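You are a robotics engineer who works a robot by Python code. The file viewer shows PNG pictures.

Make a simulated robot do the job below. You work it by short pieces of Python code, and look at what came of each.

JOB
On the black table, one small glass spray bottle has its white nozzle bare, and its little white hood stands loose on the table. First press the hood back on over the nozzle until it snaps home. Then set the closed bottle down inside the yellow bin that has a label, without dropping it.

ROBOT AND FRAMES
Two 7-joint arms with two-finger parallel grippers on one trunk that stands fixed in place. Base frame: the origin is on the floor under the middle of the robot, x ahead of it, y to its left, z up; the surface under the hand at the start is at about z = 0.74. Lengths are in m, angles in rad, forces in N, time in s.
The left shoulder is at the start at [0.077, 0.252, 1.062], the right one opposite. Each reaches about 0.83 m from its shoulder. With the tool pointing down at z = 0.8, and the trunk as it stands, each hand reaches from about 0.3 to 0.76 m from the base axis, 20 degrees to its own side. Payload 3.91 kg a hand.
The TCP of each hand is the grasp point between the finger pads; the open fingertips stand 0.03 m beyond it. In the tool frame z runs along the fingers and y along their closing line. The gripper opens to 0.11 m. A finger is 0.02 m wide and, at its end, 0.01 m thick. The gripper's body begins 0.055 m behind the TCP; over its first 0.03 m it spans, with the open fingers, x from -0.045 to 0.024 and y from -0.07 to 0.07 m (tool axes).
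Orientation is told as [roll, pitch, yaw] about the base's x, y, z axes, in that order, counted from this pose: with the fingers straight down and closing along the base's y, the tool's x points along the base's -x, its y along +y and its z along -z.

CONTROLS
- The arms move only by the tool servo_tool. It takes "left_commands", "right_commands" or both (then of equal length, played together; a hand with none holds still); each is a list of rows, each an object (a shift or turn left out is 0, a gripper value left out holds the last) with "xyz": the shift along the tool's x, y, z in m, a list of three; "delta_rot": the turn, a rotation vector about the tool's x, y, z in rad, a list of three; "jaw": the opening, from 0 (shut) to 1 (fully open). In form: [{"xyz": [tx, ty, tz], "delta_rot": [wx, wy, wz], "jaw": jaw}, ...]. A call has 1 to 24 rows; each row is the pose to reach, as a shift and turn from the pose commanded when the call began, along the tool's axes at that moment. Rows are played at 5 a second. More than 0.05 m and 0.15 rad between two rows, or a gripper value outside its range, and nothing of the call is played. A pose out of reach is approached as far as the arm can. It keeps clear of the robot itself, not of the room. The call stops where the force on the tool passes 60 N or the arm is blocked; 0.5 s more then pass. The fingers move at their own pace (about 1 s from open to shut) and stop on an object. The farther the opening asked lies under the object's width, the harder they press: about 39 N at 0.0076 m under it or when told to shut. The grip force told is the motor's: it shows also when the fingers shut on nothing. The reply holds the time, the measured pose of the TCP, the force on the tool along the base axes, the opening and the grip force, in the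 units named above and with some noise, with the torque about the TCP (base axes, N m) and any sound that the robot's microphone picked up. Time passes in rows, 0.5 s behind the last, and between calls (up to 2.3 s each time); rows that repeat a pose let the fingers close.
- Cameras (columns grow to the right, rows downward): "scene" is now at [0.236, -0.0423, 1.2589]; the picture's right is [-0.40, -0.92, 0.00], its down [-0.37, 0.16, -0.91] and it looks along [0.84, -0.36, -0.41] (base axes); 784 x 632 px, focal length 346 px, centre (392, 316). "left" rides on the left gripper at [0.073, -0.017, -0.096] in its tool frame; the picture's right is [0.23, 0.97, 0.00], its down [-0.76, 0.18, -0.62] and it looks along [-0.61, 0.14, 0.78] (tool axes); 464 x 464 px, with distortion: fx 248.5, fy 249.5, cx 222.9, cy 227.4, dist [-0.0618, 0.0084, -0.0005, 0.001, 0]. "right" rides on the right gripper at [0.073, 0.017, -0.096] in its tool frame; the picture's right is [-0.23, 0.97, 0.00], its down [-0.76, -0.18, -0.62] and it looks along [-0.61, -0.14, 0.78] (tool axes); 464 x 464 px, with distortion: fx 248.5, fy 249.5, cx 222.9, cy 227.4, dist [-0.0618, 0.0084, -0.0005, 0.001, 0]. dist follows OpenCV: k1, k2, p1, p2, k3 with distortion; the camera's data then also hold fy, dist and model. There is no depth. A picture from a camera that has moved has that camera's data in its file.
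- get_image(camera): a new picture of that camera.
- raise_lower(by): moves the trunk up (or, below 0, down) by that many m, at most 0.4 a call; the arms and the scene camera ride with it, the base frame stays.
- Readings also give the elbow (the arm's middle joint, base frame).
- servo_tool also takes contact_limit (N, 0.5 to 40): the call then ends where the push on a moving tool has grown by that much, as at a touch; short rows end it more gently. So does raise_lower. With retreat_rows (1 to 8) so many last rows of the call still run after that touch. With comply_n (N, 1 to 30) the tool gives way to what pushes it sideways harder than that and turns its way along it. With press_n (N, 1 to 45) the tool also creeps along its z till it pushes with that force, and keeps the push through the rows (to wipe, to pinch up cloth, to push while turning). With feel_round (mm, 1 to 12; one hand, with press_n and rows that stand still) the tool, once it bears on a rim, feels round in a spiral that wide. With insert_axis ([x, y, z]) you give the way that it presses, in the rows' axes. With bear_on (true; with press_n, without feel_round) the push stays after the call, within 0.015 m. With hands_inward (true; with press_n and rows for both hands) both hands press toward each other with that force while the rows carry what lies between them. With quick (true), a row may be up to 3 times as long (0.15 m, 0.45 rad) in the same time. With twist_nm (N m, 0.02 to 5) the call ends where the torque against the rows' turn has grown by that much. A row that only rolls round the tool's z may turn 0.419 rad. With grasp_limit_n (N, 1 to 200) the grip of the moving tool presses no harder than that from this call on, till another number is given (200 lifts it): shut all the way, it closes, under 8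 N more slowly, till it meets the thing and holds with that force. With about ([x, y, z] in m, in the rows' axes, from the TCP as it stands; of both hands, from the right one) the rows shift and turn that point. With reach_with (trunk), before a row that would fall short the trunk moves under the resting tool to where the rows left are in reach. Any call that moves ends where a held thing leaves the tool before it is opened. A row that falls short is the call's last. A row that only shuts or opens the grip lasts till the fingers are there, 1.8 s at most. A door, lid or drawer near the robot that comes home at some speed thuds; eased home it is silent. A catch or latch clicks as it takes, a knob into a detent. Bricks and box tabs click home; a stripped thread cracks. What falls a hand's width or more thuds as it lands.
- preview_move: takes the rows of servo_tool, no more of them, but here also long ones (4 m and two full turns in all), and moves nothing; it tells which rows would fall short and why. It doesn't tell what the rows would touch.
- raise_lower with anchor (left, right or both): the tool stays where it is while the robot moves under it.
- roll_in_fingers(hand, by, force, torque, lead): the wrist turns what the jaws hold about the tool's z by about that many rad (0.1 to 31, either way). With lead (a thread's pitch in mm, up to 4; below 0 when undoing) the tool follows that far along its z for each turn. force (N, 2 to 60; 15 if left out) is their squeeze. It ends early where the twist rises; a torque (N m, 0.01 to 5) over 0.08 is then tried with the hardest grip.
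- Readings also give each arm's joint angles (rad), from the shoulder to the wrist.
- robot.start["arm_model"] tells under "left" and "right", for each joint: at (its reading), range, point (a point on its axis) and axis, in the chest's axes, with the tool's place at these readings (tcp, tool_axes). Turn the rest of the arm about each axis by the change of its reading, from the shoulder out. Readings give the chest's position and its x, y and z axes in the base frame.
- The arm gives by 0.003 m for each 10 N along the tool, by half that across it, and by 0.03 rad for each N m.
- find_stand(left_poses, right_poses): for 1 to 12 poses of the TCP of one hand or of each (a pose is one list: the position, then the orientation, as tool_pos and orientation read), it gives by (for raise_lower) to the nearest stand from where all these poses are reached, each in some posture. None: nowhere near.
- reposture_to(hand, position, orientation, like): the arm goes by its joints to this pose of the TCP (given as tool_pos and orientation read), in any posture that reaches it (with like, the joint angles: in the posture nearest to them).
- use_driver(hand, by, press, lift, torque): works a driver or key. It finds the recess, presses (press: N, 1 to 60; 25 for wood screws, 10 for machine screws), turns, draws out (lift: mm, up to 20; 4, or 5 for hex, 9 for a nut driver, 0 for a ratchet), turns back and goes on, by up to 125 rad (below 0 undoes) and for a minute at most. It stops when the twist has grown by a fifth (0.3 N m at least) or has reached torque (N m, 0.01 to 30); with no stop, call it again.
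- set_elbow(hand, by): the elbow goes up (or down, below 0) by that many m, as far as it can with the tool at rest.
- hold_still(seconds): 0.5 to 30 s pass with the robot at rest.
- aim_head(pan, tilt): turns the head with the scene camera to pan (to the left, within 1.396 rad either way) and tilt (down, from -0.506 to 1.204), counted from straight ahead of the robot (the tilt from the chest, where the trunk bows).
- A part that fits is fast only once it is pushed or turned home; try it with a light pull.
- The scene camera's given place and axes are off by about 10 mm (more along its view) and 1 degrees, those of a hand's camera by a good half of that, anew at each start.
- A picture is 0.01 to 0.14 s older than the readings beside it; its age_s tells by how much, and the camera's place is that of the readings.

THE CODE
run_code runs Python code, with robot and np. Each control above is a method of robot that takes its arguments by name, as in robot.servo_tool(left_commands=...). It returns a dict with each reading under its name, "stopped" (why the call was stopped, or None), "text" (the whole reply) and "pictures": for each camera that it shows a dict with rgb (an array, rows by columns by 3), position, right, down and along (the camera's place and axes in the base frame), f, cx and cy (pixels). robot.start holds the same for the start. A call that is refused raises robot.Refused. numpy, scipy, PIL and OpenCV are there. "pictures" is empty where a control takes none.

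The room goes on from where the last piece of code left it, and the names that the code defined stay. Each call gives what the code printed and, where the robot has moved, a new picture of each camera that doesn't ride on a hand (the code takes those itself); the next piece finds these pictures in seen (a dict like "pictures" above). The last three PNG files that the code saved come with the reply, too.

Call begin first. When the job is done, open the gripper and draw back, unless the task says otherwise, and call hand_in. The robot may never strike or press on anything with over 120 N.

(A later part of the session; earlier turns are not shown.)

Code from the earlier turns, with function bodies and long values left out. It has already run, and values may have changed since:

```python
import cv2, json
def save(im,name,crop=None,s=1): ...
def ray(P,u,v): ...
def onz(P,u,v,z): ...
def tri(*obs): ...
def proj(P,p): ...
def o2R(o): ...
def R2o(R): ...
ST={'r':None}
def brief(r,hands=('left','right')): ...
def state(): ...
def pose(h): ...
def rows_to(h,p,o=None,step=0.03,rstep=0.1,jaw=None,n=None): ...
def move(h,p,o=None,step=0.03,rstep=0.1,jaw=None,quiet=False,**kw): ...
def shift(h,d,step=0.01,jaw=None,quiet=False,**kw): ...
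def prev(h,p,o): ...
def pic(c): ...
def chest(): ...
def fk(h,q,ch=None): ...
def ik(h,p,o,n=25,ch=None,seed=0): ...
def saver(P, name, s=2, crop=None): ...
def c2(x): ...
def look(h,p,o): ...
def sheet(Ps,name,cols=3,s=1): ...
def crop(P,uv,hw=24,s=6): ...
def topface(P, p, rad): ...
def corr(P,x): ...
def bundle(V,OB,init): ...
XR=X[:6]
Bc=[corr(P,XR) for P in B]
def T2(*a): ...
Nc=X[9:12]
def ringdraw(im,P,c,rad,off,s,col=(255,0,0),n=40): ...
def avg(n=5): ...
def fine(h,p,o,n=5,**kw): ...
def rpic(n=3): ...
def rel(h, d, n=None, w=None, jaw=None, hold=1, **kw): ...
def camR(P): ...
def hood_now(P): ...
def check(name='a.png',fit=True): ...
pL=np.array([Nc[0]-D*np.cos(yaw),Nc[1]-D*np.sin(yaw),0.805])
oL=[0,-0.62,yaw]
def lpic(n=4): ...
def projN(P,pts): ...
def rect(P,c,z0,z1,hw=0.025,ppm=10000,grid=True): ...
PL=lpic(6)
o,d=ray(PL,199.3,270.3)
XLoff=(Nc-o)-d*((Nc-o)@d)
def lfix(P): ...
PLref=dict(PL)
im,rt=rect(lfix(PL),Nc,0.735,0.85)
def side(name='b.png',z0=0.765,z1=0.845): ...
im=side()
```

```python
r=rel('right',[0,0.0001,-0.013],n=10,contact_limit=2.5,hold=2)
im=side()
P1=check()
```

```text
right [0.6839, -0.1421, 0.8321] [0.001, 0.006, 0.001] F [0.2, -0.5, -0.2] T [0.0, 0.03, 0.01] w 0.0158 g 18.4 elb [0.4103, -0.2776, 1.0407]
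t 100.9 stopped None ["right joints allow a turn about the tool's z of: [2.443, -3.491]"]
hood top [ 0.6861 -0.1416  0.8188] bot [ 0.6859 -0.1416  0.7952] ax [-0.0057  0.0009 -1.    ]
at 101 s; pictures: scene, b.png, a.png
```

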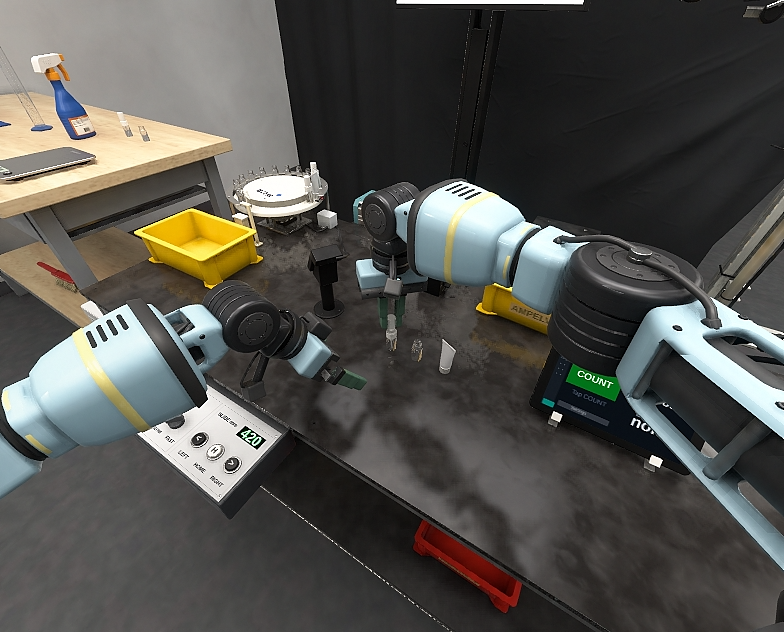

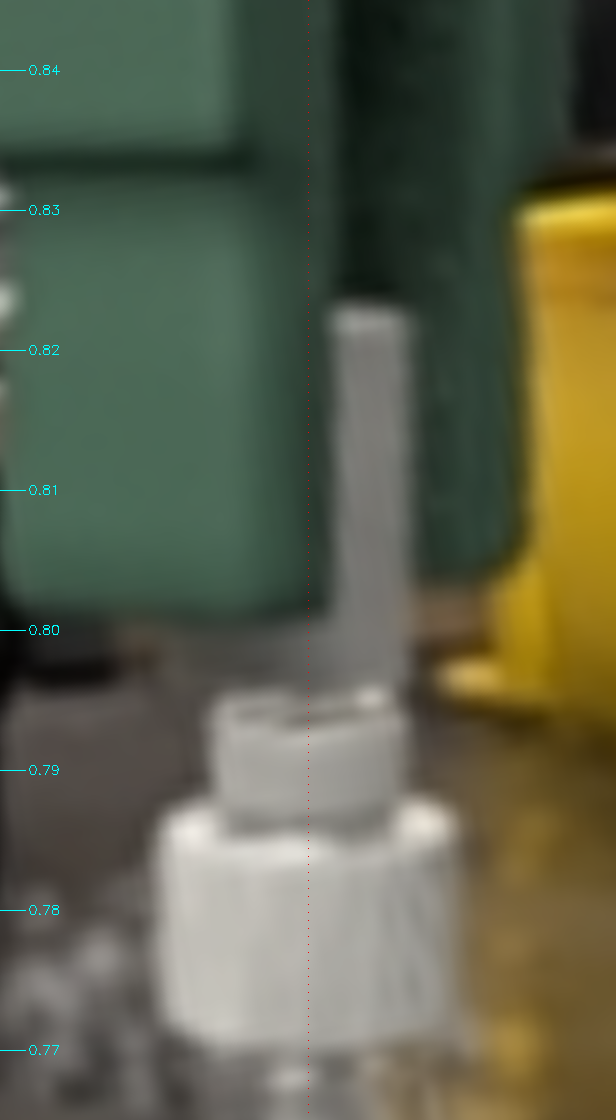

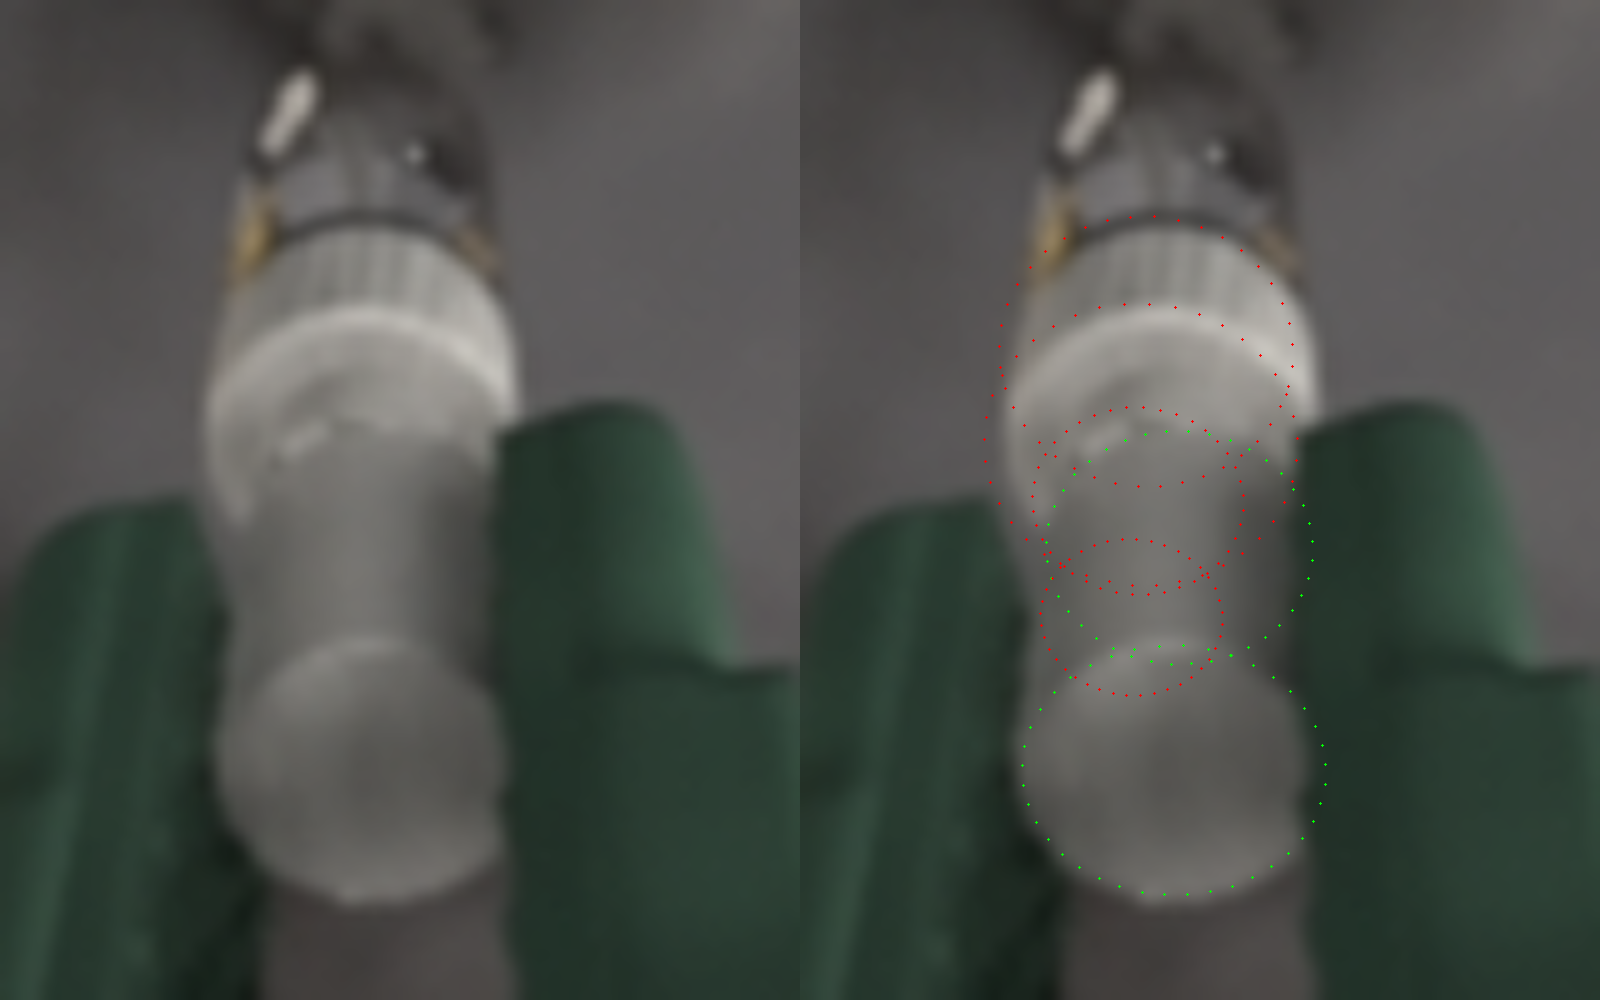

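```python
r=rel('right',[-0.0013,-0.0006,0.0],n=2,hold=2)
im=side()
P1=check()
```

```text
right [0.682, -0.1418, 0.8324] [0.001, 0.006, 0.001] F [0.1, -0.4, 1.0] T [0.0, 0.02, 0.03] w 0.0158 g 17.9 elb [0.4066, -0.2811, 1.0459]
t 101.8 stopped None ["right joints allow a turn about the tool's z of: [2.443, -3.491]"]
hood top [ 0.6831 -0.1417  0.8196] bot [ 0.683  -0.1416  0.796 ] ax [-0.0044  0.0021 -1.    ]
at 102 s; pictures: scene, b.png, a.png
```

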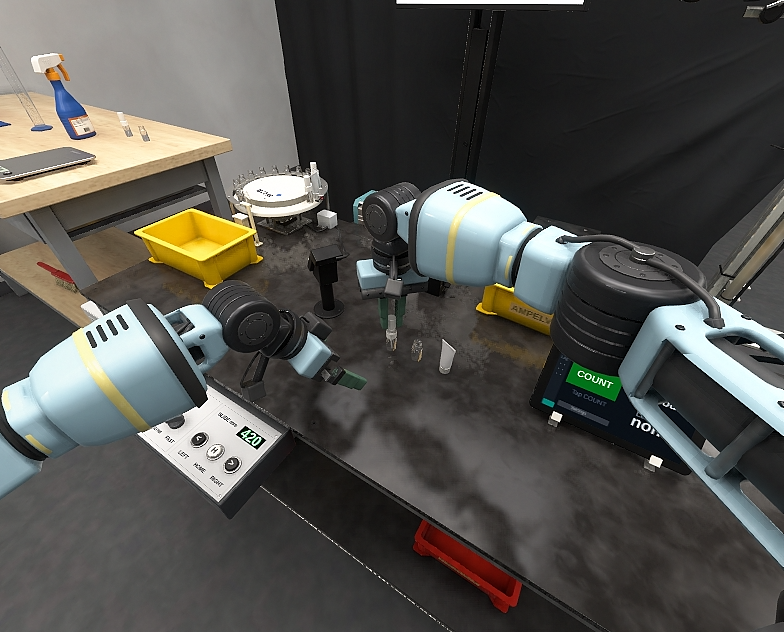

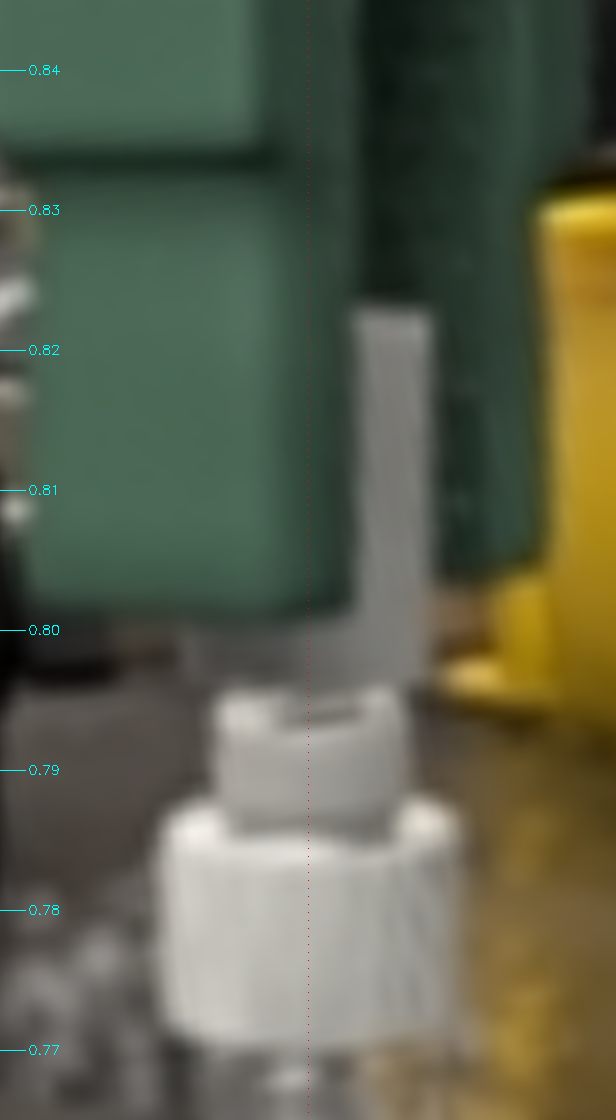

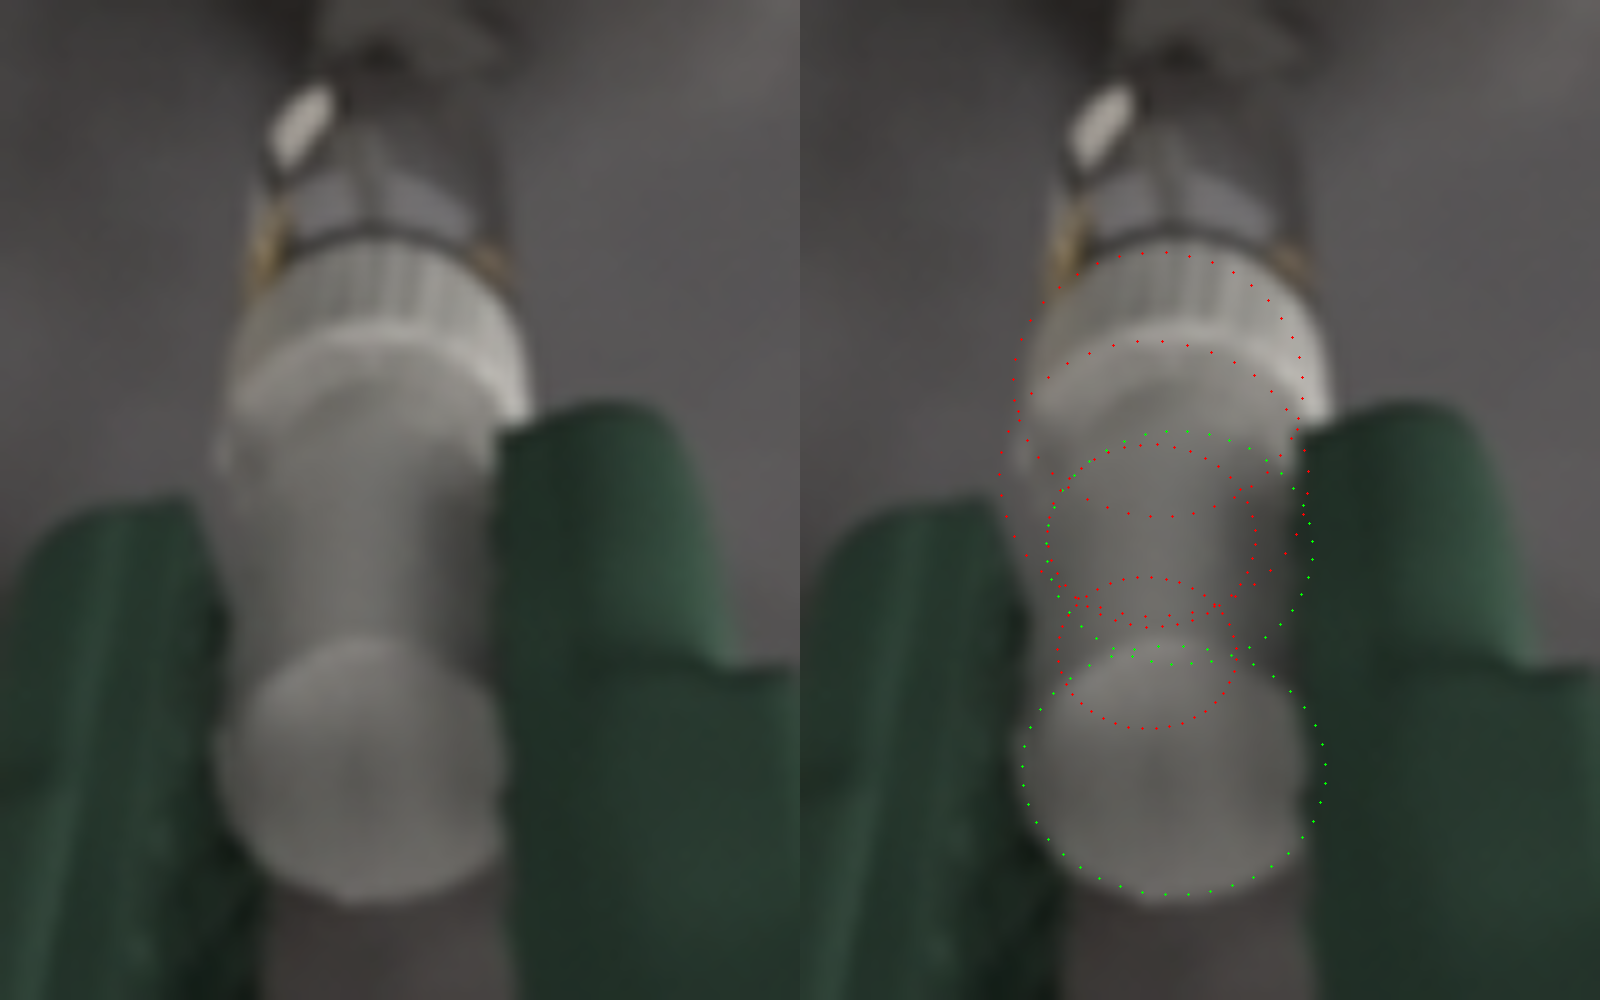

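```python
r=rel('right',[0,-0.0001,-0.004],n=6,contact_limit=3,hold=2)
r=robot.hold_still(seconds=1);brief(r,('right',))
im=side()
P1=check()
```

```text
right [0.6812, -0.1423, 0.8294] [0.001, 0.006, 0.001] F [0.0, -0.4, 0.1] T [0.01, -0.01, -0.03] w 0.0158 g 17.5 elb [0.4095, -0.2828, 1.0419]
t 103.6 stopped None ["right joints allow a turn about the tool's z of: [2.443, -3.491]"]
right [0.6812, -0.1423, 0.8294] [0.001, 0.006, 0.001] F [0.1, -0.1, -0.9] T [-0.01, 0.0, 0.02] w 0.0158 g 18.3 elb [0.4095, -0.2828, 1.0419]
t 104.6 stopped None []
hood top [ 0.6836 -0.1429  0.815 ] bot [ 0.6835 -0.1429  0.7914] ax [-0.0044  0.0014 -1.    ]
at 105 s; pictures: scene, b.png, a.png
```

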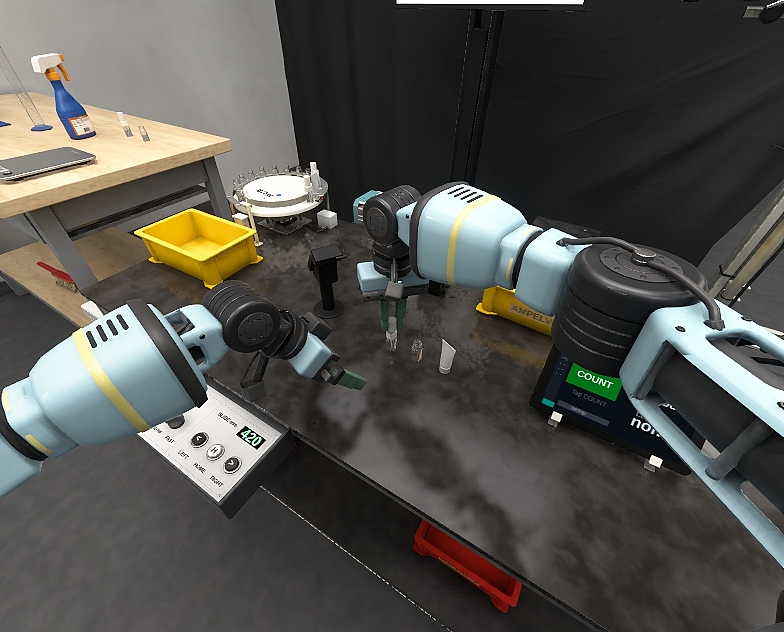

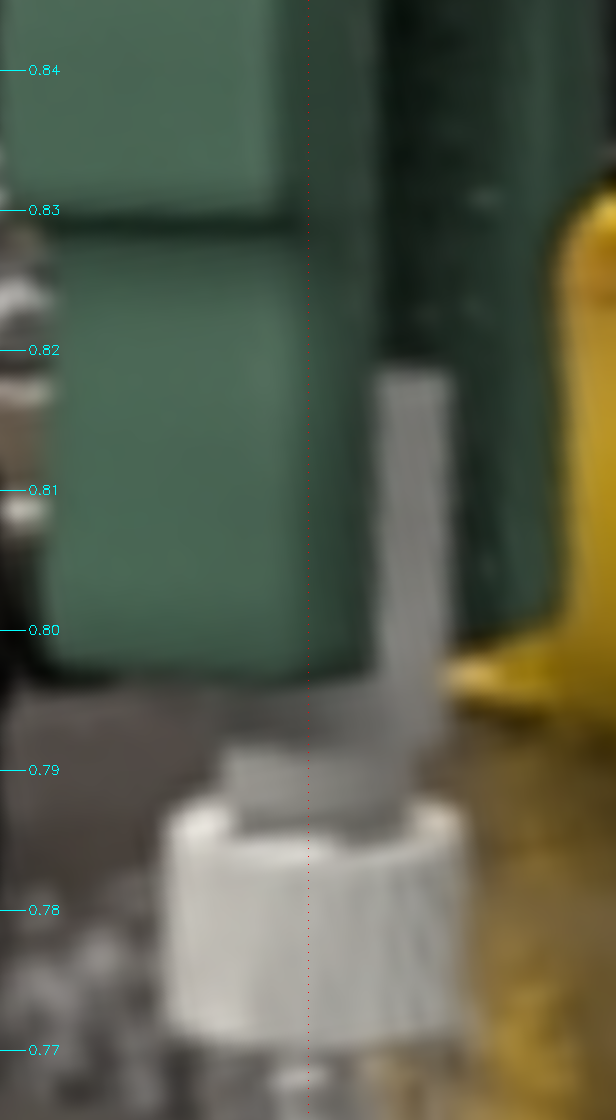

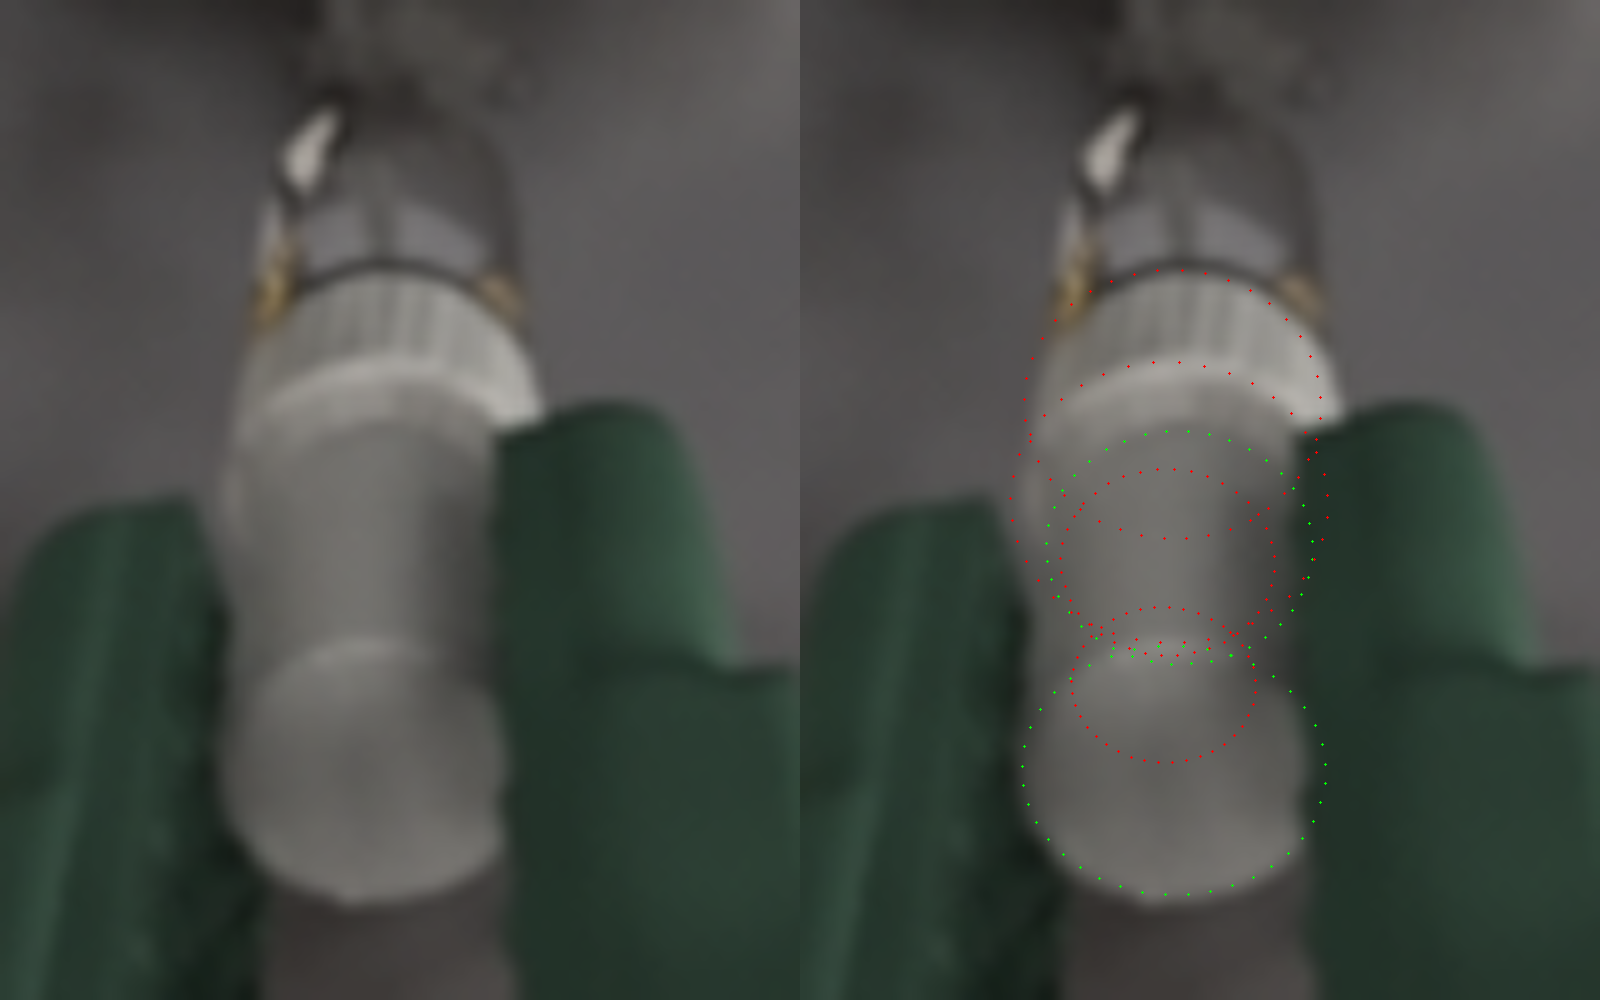

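```python
r=rel('right',[0.0007,0.0005,-0.001],n=2,contact_limit=4,hold=1)
r=rel('right',[0,0,-0.006],n=10,contact_limit=6,hold=2)
r=robot.hold_still(seconds=1);brief(r,('right',))
im=side()
P1=check()
```

```text
right [0.682, -0.1415, 0.8278] [0.001, 0.006, 0.001] F [0.1, 0.2, 0.1] T [0.0, 0.02, 0.02] w 0.0158 g 18.3 elb [0.4088, -0.2794, 1.0392]
t 105.4 stopped None ["right joints allow a turn about the tool's z of: [2.443, -3.491]"]
right [0.6821, -0.142, 0.8227] [0.001, 0.004, 0.001] F [0.1, -0.2, 4.1] T [-0.01, -0.04, 0.0] w 0.0158 g 17.6 elb [0.407, -0.2786, 1.0393]
t 108.0 stopped None ["right joints allow a turn about the tool's z of: [2.443, -3.491]", 'heard: snap']
right [0.6821, -0.1419, 0.8227] [0.001, 0.004, 0.001] F [-0.4, -0.4, 3.4] T [-0.02, 0.03, 0.03] w 0.0158 g 18.0 elb [0.407, -0.2786, 1.0393]
t 109.0 stopped None []
hood top [ 0.6843 -0.144   0.8091] bot [ 0.6842 -0.144   0.7855] ax [-0.0037  0.0009 -1.    ]
at 109 s; pictures: scene, b.png, a.png
```

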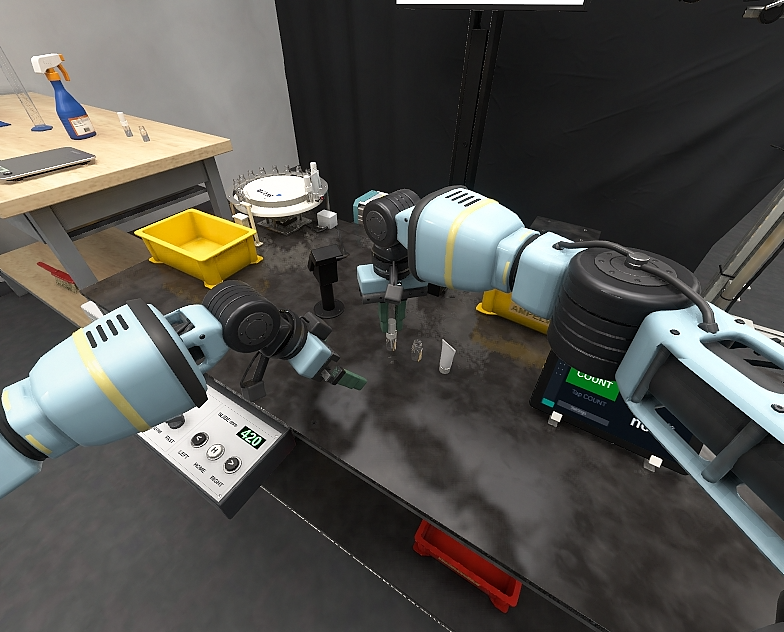

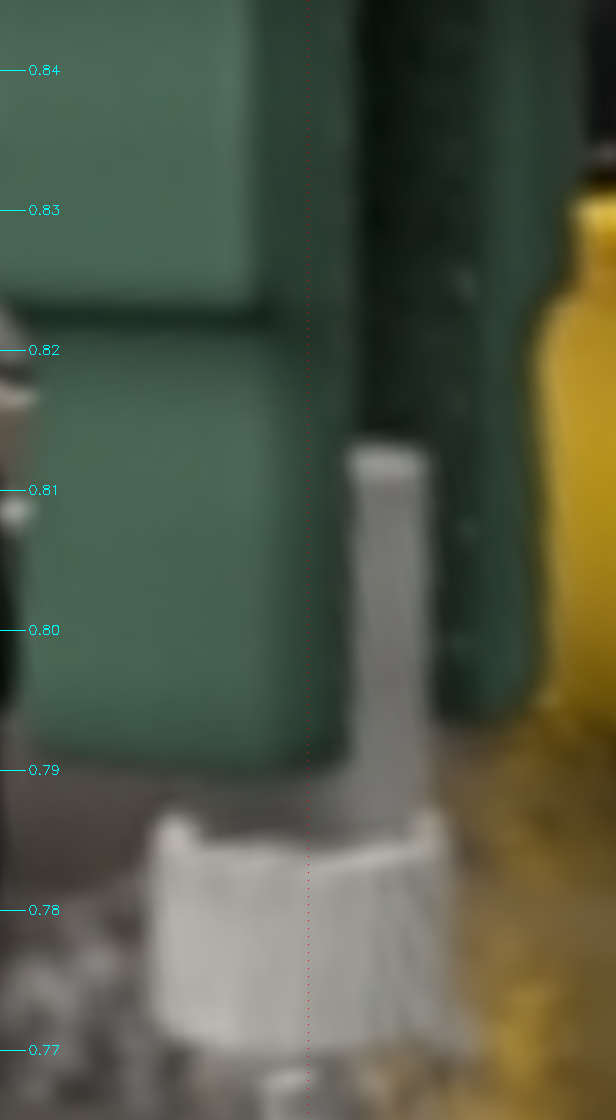

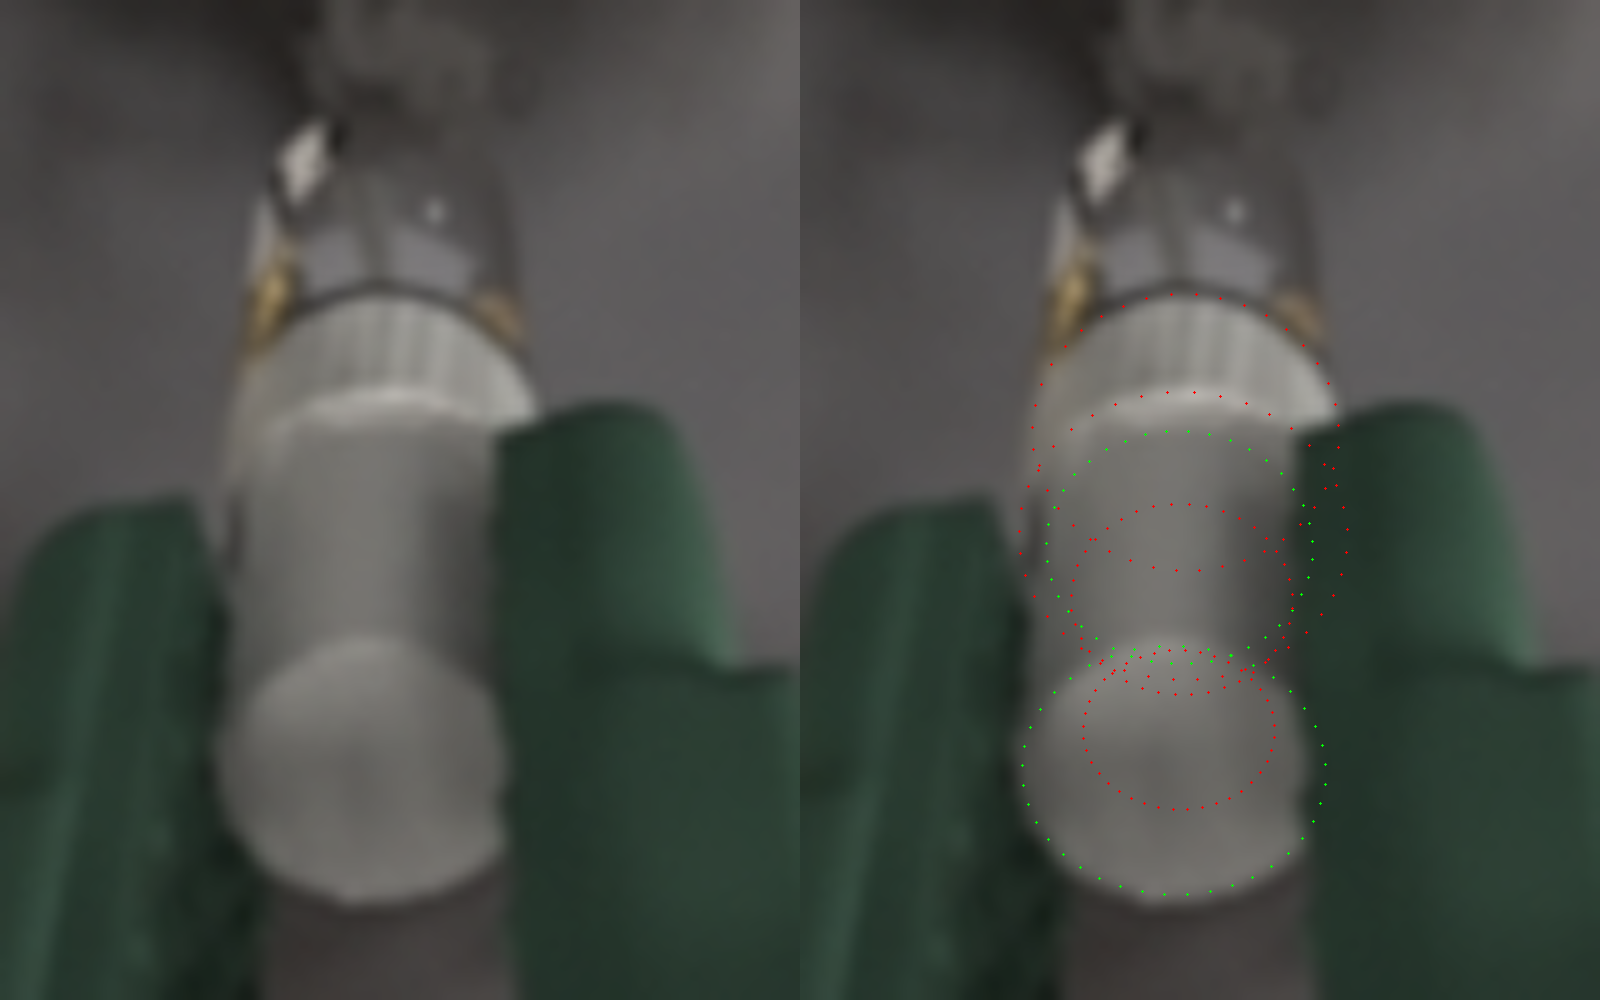

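```python
r=rel('right',[0,0,-0.002],n=5,contact_limit=7,hold=2)
r=robot.hold_still(seconds=1);brief(r,('right',))
a=rect(lfix(lpic(6)),Nc,0.73,0.83,ppm=10000,hw=0.022)[0]
r=rel('right',[0,0,0.0065],n=8,hold=2)
b=rect(lfix(lpic(6)),Nc,0.73,0.83,ppm=10000,hw=0.022)[0]
sheet([a,b],'a.png',2)
```

```text
right [0.6822, -0.1418, 0.8226] [0.001, 0.004, 0.001] F [-0.8, 0.5, 5.5] T [0.01, -0.03, 0.01] w 0.0158 g 17.9 elb [0.407, -0.2786, 1.0393]
t 110.6 stopped None ["right joints allow a turn about the tool's z of: [2.443, -3.491]"]
right [0.6822, -0.1417, 0.8226] [0.001, 0.004, 0.001] F [-0.3, -0.4, 4.4] T [-0.03, 0.01, -0.02] w 0.0158 g 17.5 elb [0.407, -0.2786, 1.0393]
t 111.6 stopped None []
right [0.6832, -0.1415, 0.8251] [0.001, 0.006, 0.001] F [-0.1, 0.2, -0.2] T [0.01, 0.01, 0.0] w 0.0158 g 17.8 elb [0.4074, -0.2813, 1.0408]
t 113.7 stopped None ["right joints allow a turn about the tool's z of: [2.443, -3.491]"]
at 114 s; pictures: scene, a.png
```

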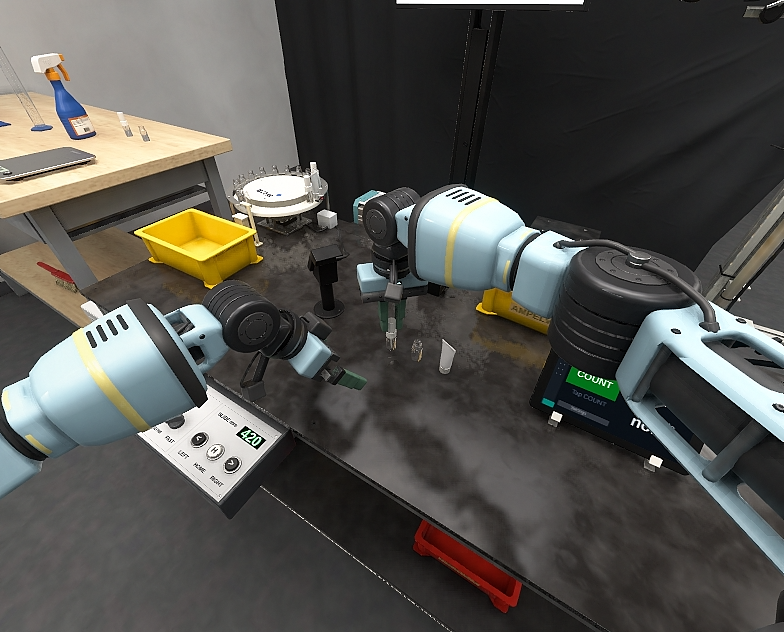

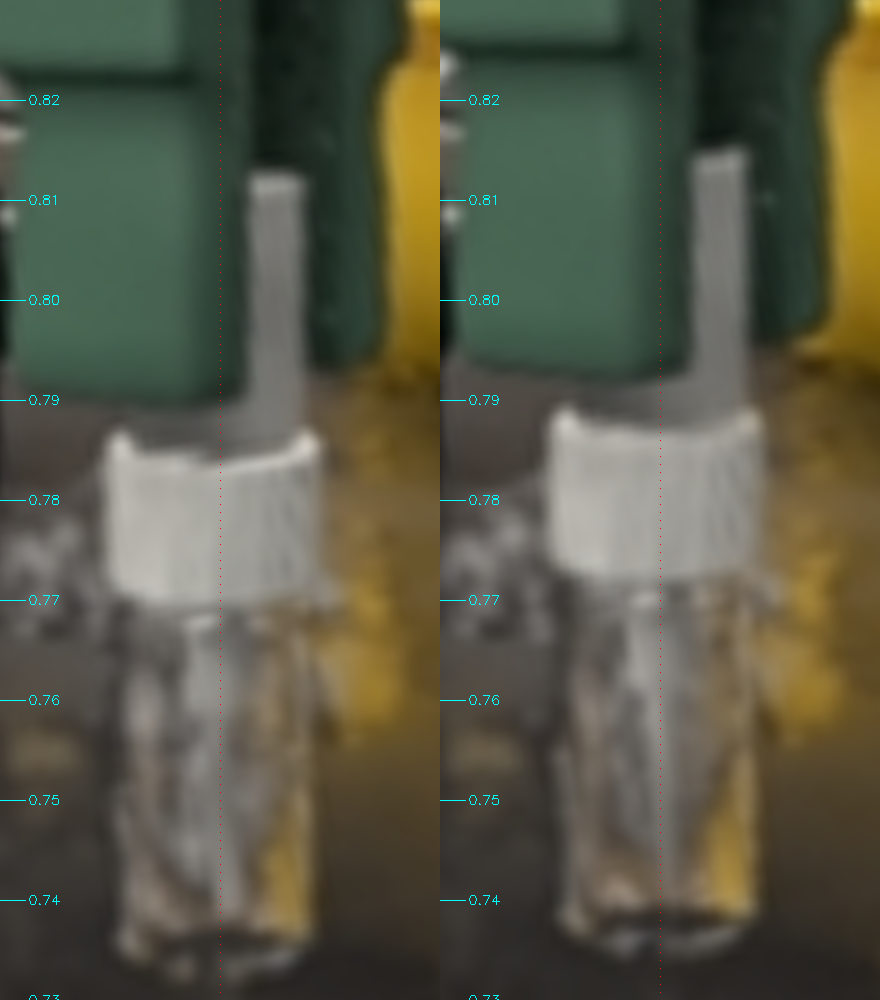

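```python
r=rel('right',[0,0,-0.0032],n=6,contact_limit=2.5,hold=2)
r=robot.hold_still(seconds=1);brief(r,('right',))
r=robot.servo_tool(right_commands=[{'jaw':0.19}]*2+[{'jaw':0.32}]*2);brief(r,('right',))
r=rel('right',[0,0,0.05],n=8)
b=rect(lfix(lpic(6)),Nc,0.73,0.83,ppm=10000,hw=0.022)[0];save(b,'a.png')
C0=np.array([0.712,-0.491]);U=np.array([0.753,0.658]);W=np.array([0.658,-0.753])
def binxy(u,v): return C0+u*U+v*W
for u,v in[(0.035,0.025),(0.03,0.02),(-0.038,-0.03)]:
    for tilt in(0,0.2,0.35,0.5,0.65):
        xy=binxy(u,v);yaw=-0.6
        zt=o2R([0,-tilt,yaw])[:,2];p=np.r_[xy,0.785]-zt*0.02
        print(u,v,tilt,p,robot.find_stand(right_poses=[list(p)+[0,-tilt,yaw]])['text'])
```

```text
right [0.6836, -0.1418, 0.8238] [0.001, 0.006, 0.001] F [-0.1, -0.7, 0.2] T [-0.01, 0.0, 0.01] w 0.0158 g 18.3 elb [0.407, -0.2783, 1.0424]
t 115.5 stopped None ["right joints allow a turn about the tool's z of: [2.443, -3.491]"]
right [0.6836, -0.1418, 0.8238] [0.001, 0.006, 0.001] F [-0.1, 0.4, 1.3] T [0.02, -0.01, 0.01] w 0.0158 g 18.1 elb [0.407, -0.2783, 1.0424]
t 116.5 stopped None []
right [0.6836, -0.1418, 0.8238] [0.001, 0.006, 0.001] F [0.2, -0.4, 0.7] T [0.04, 0.01, -0.01] w 0.0349 g 0.1 elb [0.407, -0.2783, 1.0424]
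t 117.9 stopped None ["right joints allow a turn about the tool's z of: [2.443, -3.491]"]
right [0.6826, -0.1417, 0.873] [0.001, 0.004, 0.001] F [-0.5, 0.0, -0.8] T [-0.04, 0.01, -0.02] w 0.0349 g 0.1 elb [0.4088, -0.2813, 1.0647]
t 119.9 stopped None ["right joints allow a turn about the tool's z of: [2.443, -3.491]"]
0.035 0.025 0 [ 0.7548 -0.4868  0.805 ] by: None
0.035 0.025 0.2 [ 0.7515 -0.4846  0.8046] by: None
0.035 0.025 0.35 [ 0.7491 -0.4829  0.8038] by: None
0.035 0.025 0.5 [ 0.7469 -0.4814  0.8026] by: -0.2
0.035 0.025 0.65 [ 0.7448 -0.48    0.8009] by: -0.2
0.03 0.02 0 [ 0.7477 -0.4863  0.805 ] by: None
0.03 0.02 0.2 [ 0.7445 -0.4841  0.8046] by: None
0.03 0.02 0.35 [ 0.7421 -0.4824  0.8038] by: -0.2
0.03 0.02 0.5 [ 0.7398 -0.4809  0.8026] by: -0.2
0.03 0.02 0.65 [ 0.7378 -0.4795  0.8009] by: -0.2
-0.038 -0.03 0 [ 0.6636 -0.4934  0.805 ] by: -0.2
-0.038 -0.03 0.2 [ 0.6604 -0.4912  0.8046] by: -0.2
-0.038 -0.03 0.35 [ 0.658  -0.4895  0.8038] by: -0.2
-0.038 -0.03 0.5 [ 0.6557 -0.488   0.8026] by: -0.2
-0.038 -0.03 0.65 [ 0.6537 -0.4866  0.8009] by: -0.1
at 120 s; pictures: scene, a.png
```

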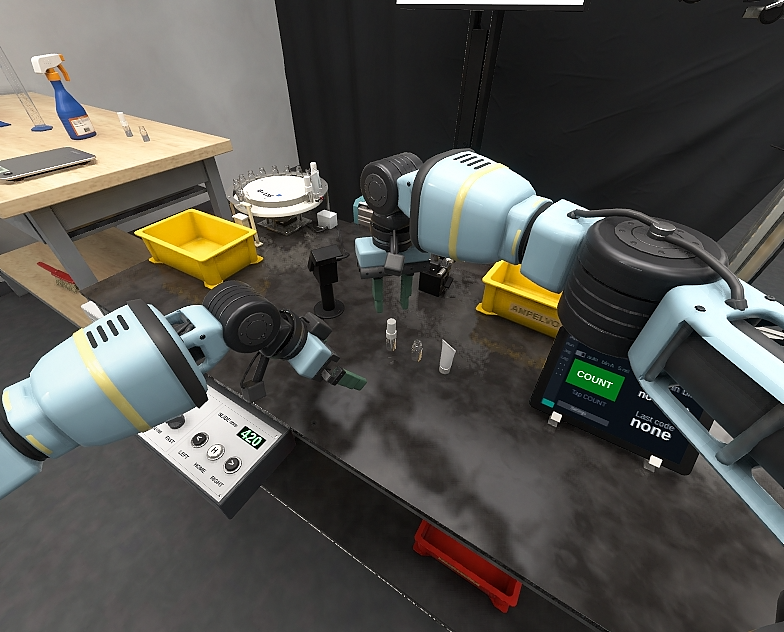

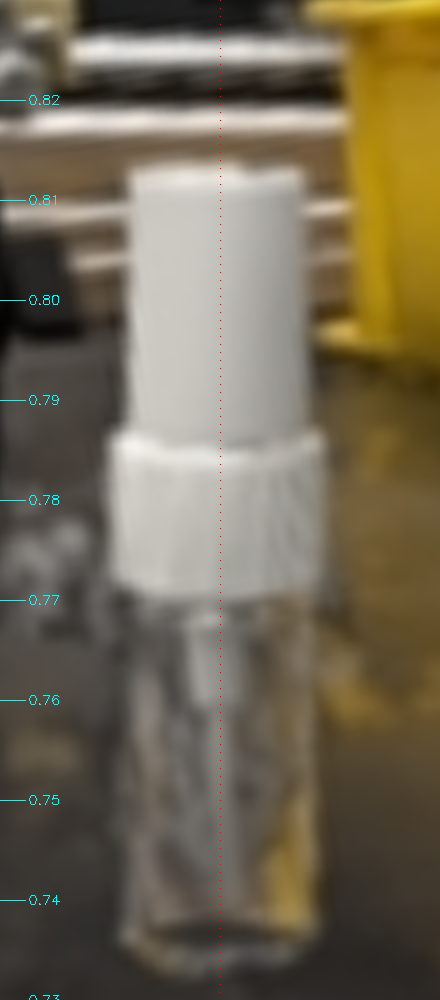

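```python
move('left',[0.58,0.06,0.90],oL,quiet=True)
move('left',[0.45,0.28,1.08],[0,-0.4,-0.4])
move('right',[0.62,-0.22,0.98],[0,-0.2,-0.3])
print(chest())
for u,v in[(0.035,0.02),(-0.038,-0.03)]:
    for tilt in(0.1,0.2,0.35,0.5):
        xy=binxy(u,v);yaw=-0.6
        zt=o2R([0,-tilt,yaw])[:,2];p=np.r_[xy,0.785]-zt*0.02
        c,C=chest();sh=c+C@np.array([0.02,-0.252,0]);print(u,v,tilt,'wrist dist',np.linalg.norm(p-zt*0.19-sh).round(3));prev('right',p,[0,-tilt,yaw])
```

```text
left [0.4505, 0.279, 1.0825] [-0.008, -0.396, -0.388] F [0.7, 0.2, 0.8] T [0.03, 0.01, -0.01] w 0.1101 g 0.1 elb [0.2449, 0.5388, 1.104]
t 124.3 stopped None ["left joints allow a turn about the tool's z of: [3.665, -2.269]"]
right [0.6211, -0.2178, 0.9793] [0.003, -0.207, -0.3] F [-0.3, -0.3, 0.8] T [-0.01, 0.03, 0.02] w 0.0349 g 0.1 elb [0.3611, -0.4166, 1.1227]
t 125.9 stopped None ["right joints allow a turn about the tool's z of: [1.745, -4.014]"]
(array([ 0.0573, -0.0001,  1.0835]), array([[ 0.8518,  0.0001,  0.5239],
       [-0.0001,  1.    ,  0.    ],
       [-0.5239, -0.0001,  0.8518]]))
0.035 0.02 0.1 wrist dist 0.7
right hand would fall short: row 5, 6 (row 5: the arm is stretched; short by 0.023 m and 0.017 rad; no clear posture reaches the last pose from here; with reach_with the robot looks for a place from which the rows are in reach)
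0.035 0.02 0.2 wrist dist 0.68
right hand would fall short: row 6 (row 6: the arm is stretched; short by 0.056 m and 0.035 rad; the last pose is in reach with the trunk moved by -0.2 m; with reach_with the robot looks for a place from which the rows are in reach)
0.035 0.02 0.35 wrist dist 0.653
right hand would fall short: row 6 (row 6: the arm is stretched; short by 0.014 m and 0.017 rad; the last pose is in reach with the trunk moved by -0.05 m; with reach_with the robot looks for a place from which the rows are in reach)
0.035 0.02 0.5 wrist dist 0.628
every row is in reach
-0.038 -0.03 0.1 wrist dist 0.621
every row is in reach
-0.038 -0.03 0.2 wrist dist 0.602
every row is in reach
-0.038 -0.03 0.35 wrist dist 0.574
every row is in reach
-0.038 -0.03 0.5 wrist dist 0.549
every row is in reach
at 126 s; pictures: scene
```

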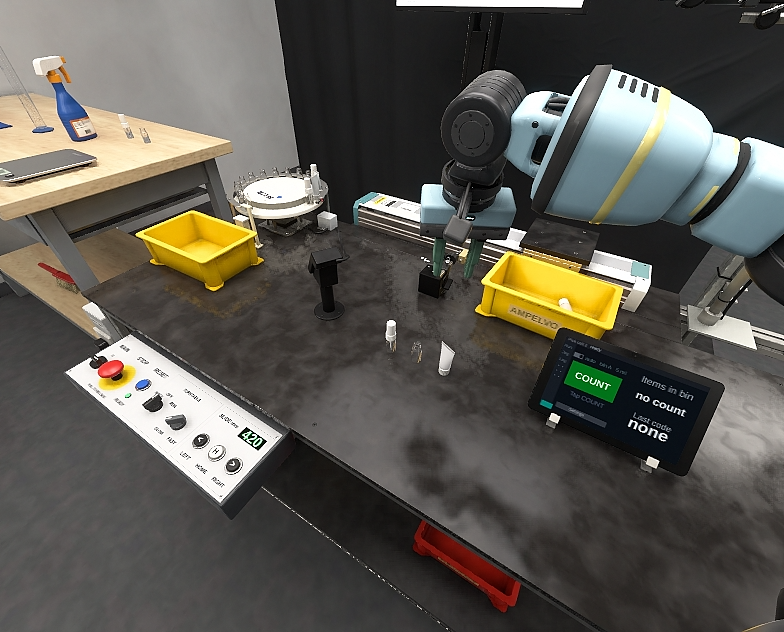

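```python
r=robot.raise_lower(by=-0.08,anchor='both');brief(r);print(chest())
prev('right',[0.665,-0.45,0.93],[0,0,0.7])
move('right',[0.63,-0.38,0.96],[0,-0.1,0.3],quiet=True)
B3=corr(look('right',[0.665,-0.45,0.93],[0,0,0.7]),XR);brief(ST['r'],('right',))
r=robot.servo_tool(right_commands=[{'jaw':1.0}]*2);ST['r']=r
B3=rpic();save(B3,'a.png',s=2)
def topview(P,z,ppm=3000):
    us=np.arange(0.15,-0.15,-1/ppm);vs=np.arange(0.1,-0.1,-1/ppm)
    xy=C0+us[None,:,None]*U+vs[:,None,None]*W;pts=np.concatenate([xy,np.full(xy.shape[:2]+(1,),z)],2)
    im=cv2.remap(P['rgb'],*projN(P,pts),cv2.INTER_CUBIC)
    for u in np.arange(-0.14,0.141,0.02):
        for v in np.arange(-0.08,0.081,0.02): cv2.circle(im,(int((0.15-u)*ppm),int((0.1-v)*ppm)),4 if abs(u)+abs(v)<1e-6 else 1,(0,0,255),-1)
    return im
sheet([topview(B3,0.752),topview(Bc[0],0.752)],'b.png',1)
```

```text
left [0.4498, 0.2797, 1.0814] [-0.009, -0.397, -0.393] F [0.6, -0.9, -0.7] T [-0.01, 0.01, 0.0] w 0.1101 g 0.1 elb [0.2751, 0.5218, 1.0629]
right [0.6202, -0.2189, 0.9801] [0.002, -0.203, -0.298] F [-0.7, 0.6, 0.2] T [0.01, 0.02, -0.01] w 0.0349 g 0.2 elb [0.3677, -0.4128, 1.0834]
t 127.8 stopped None []
(array([0.072 , 0.0004, 1.011 ]), array([[ 0.8109,  0.    ,  0.5851],
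       [ 0.    ,  1.    ,  0.    ],
       [-0.5851,  0.    ,  0.8109]]))
every row is in reach
right [0.6648, -0.4503, 0.9312] [-0.001, 0.0, 0.696] F [-0.5, 0.0, 0.1] T [-0.02, -0.01, -0.02] w 0.0349 g 0.0 elb [0.363, -0.4302, 1.055]
t 132.0 stopped None []
at 133 s; pictures: scene, a.png, b.png
```

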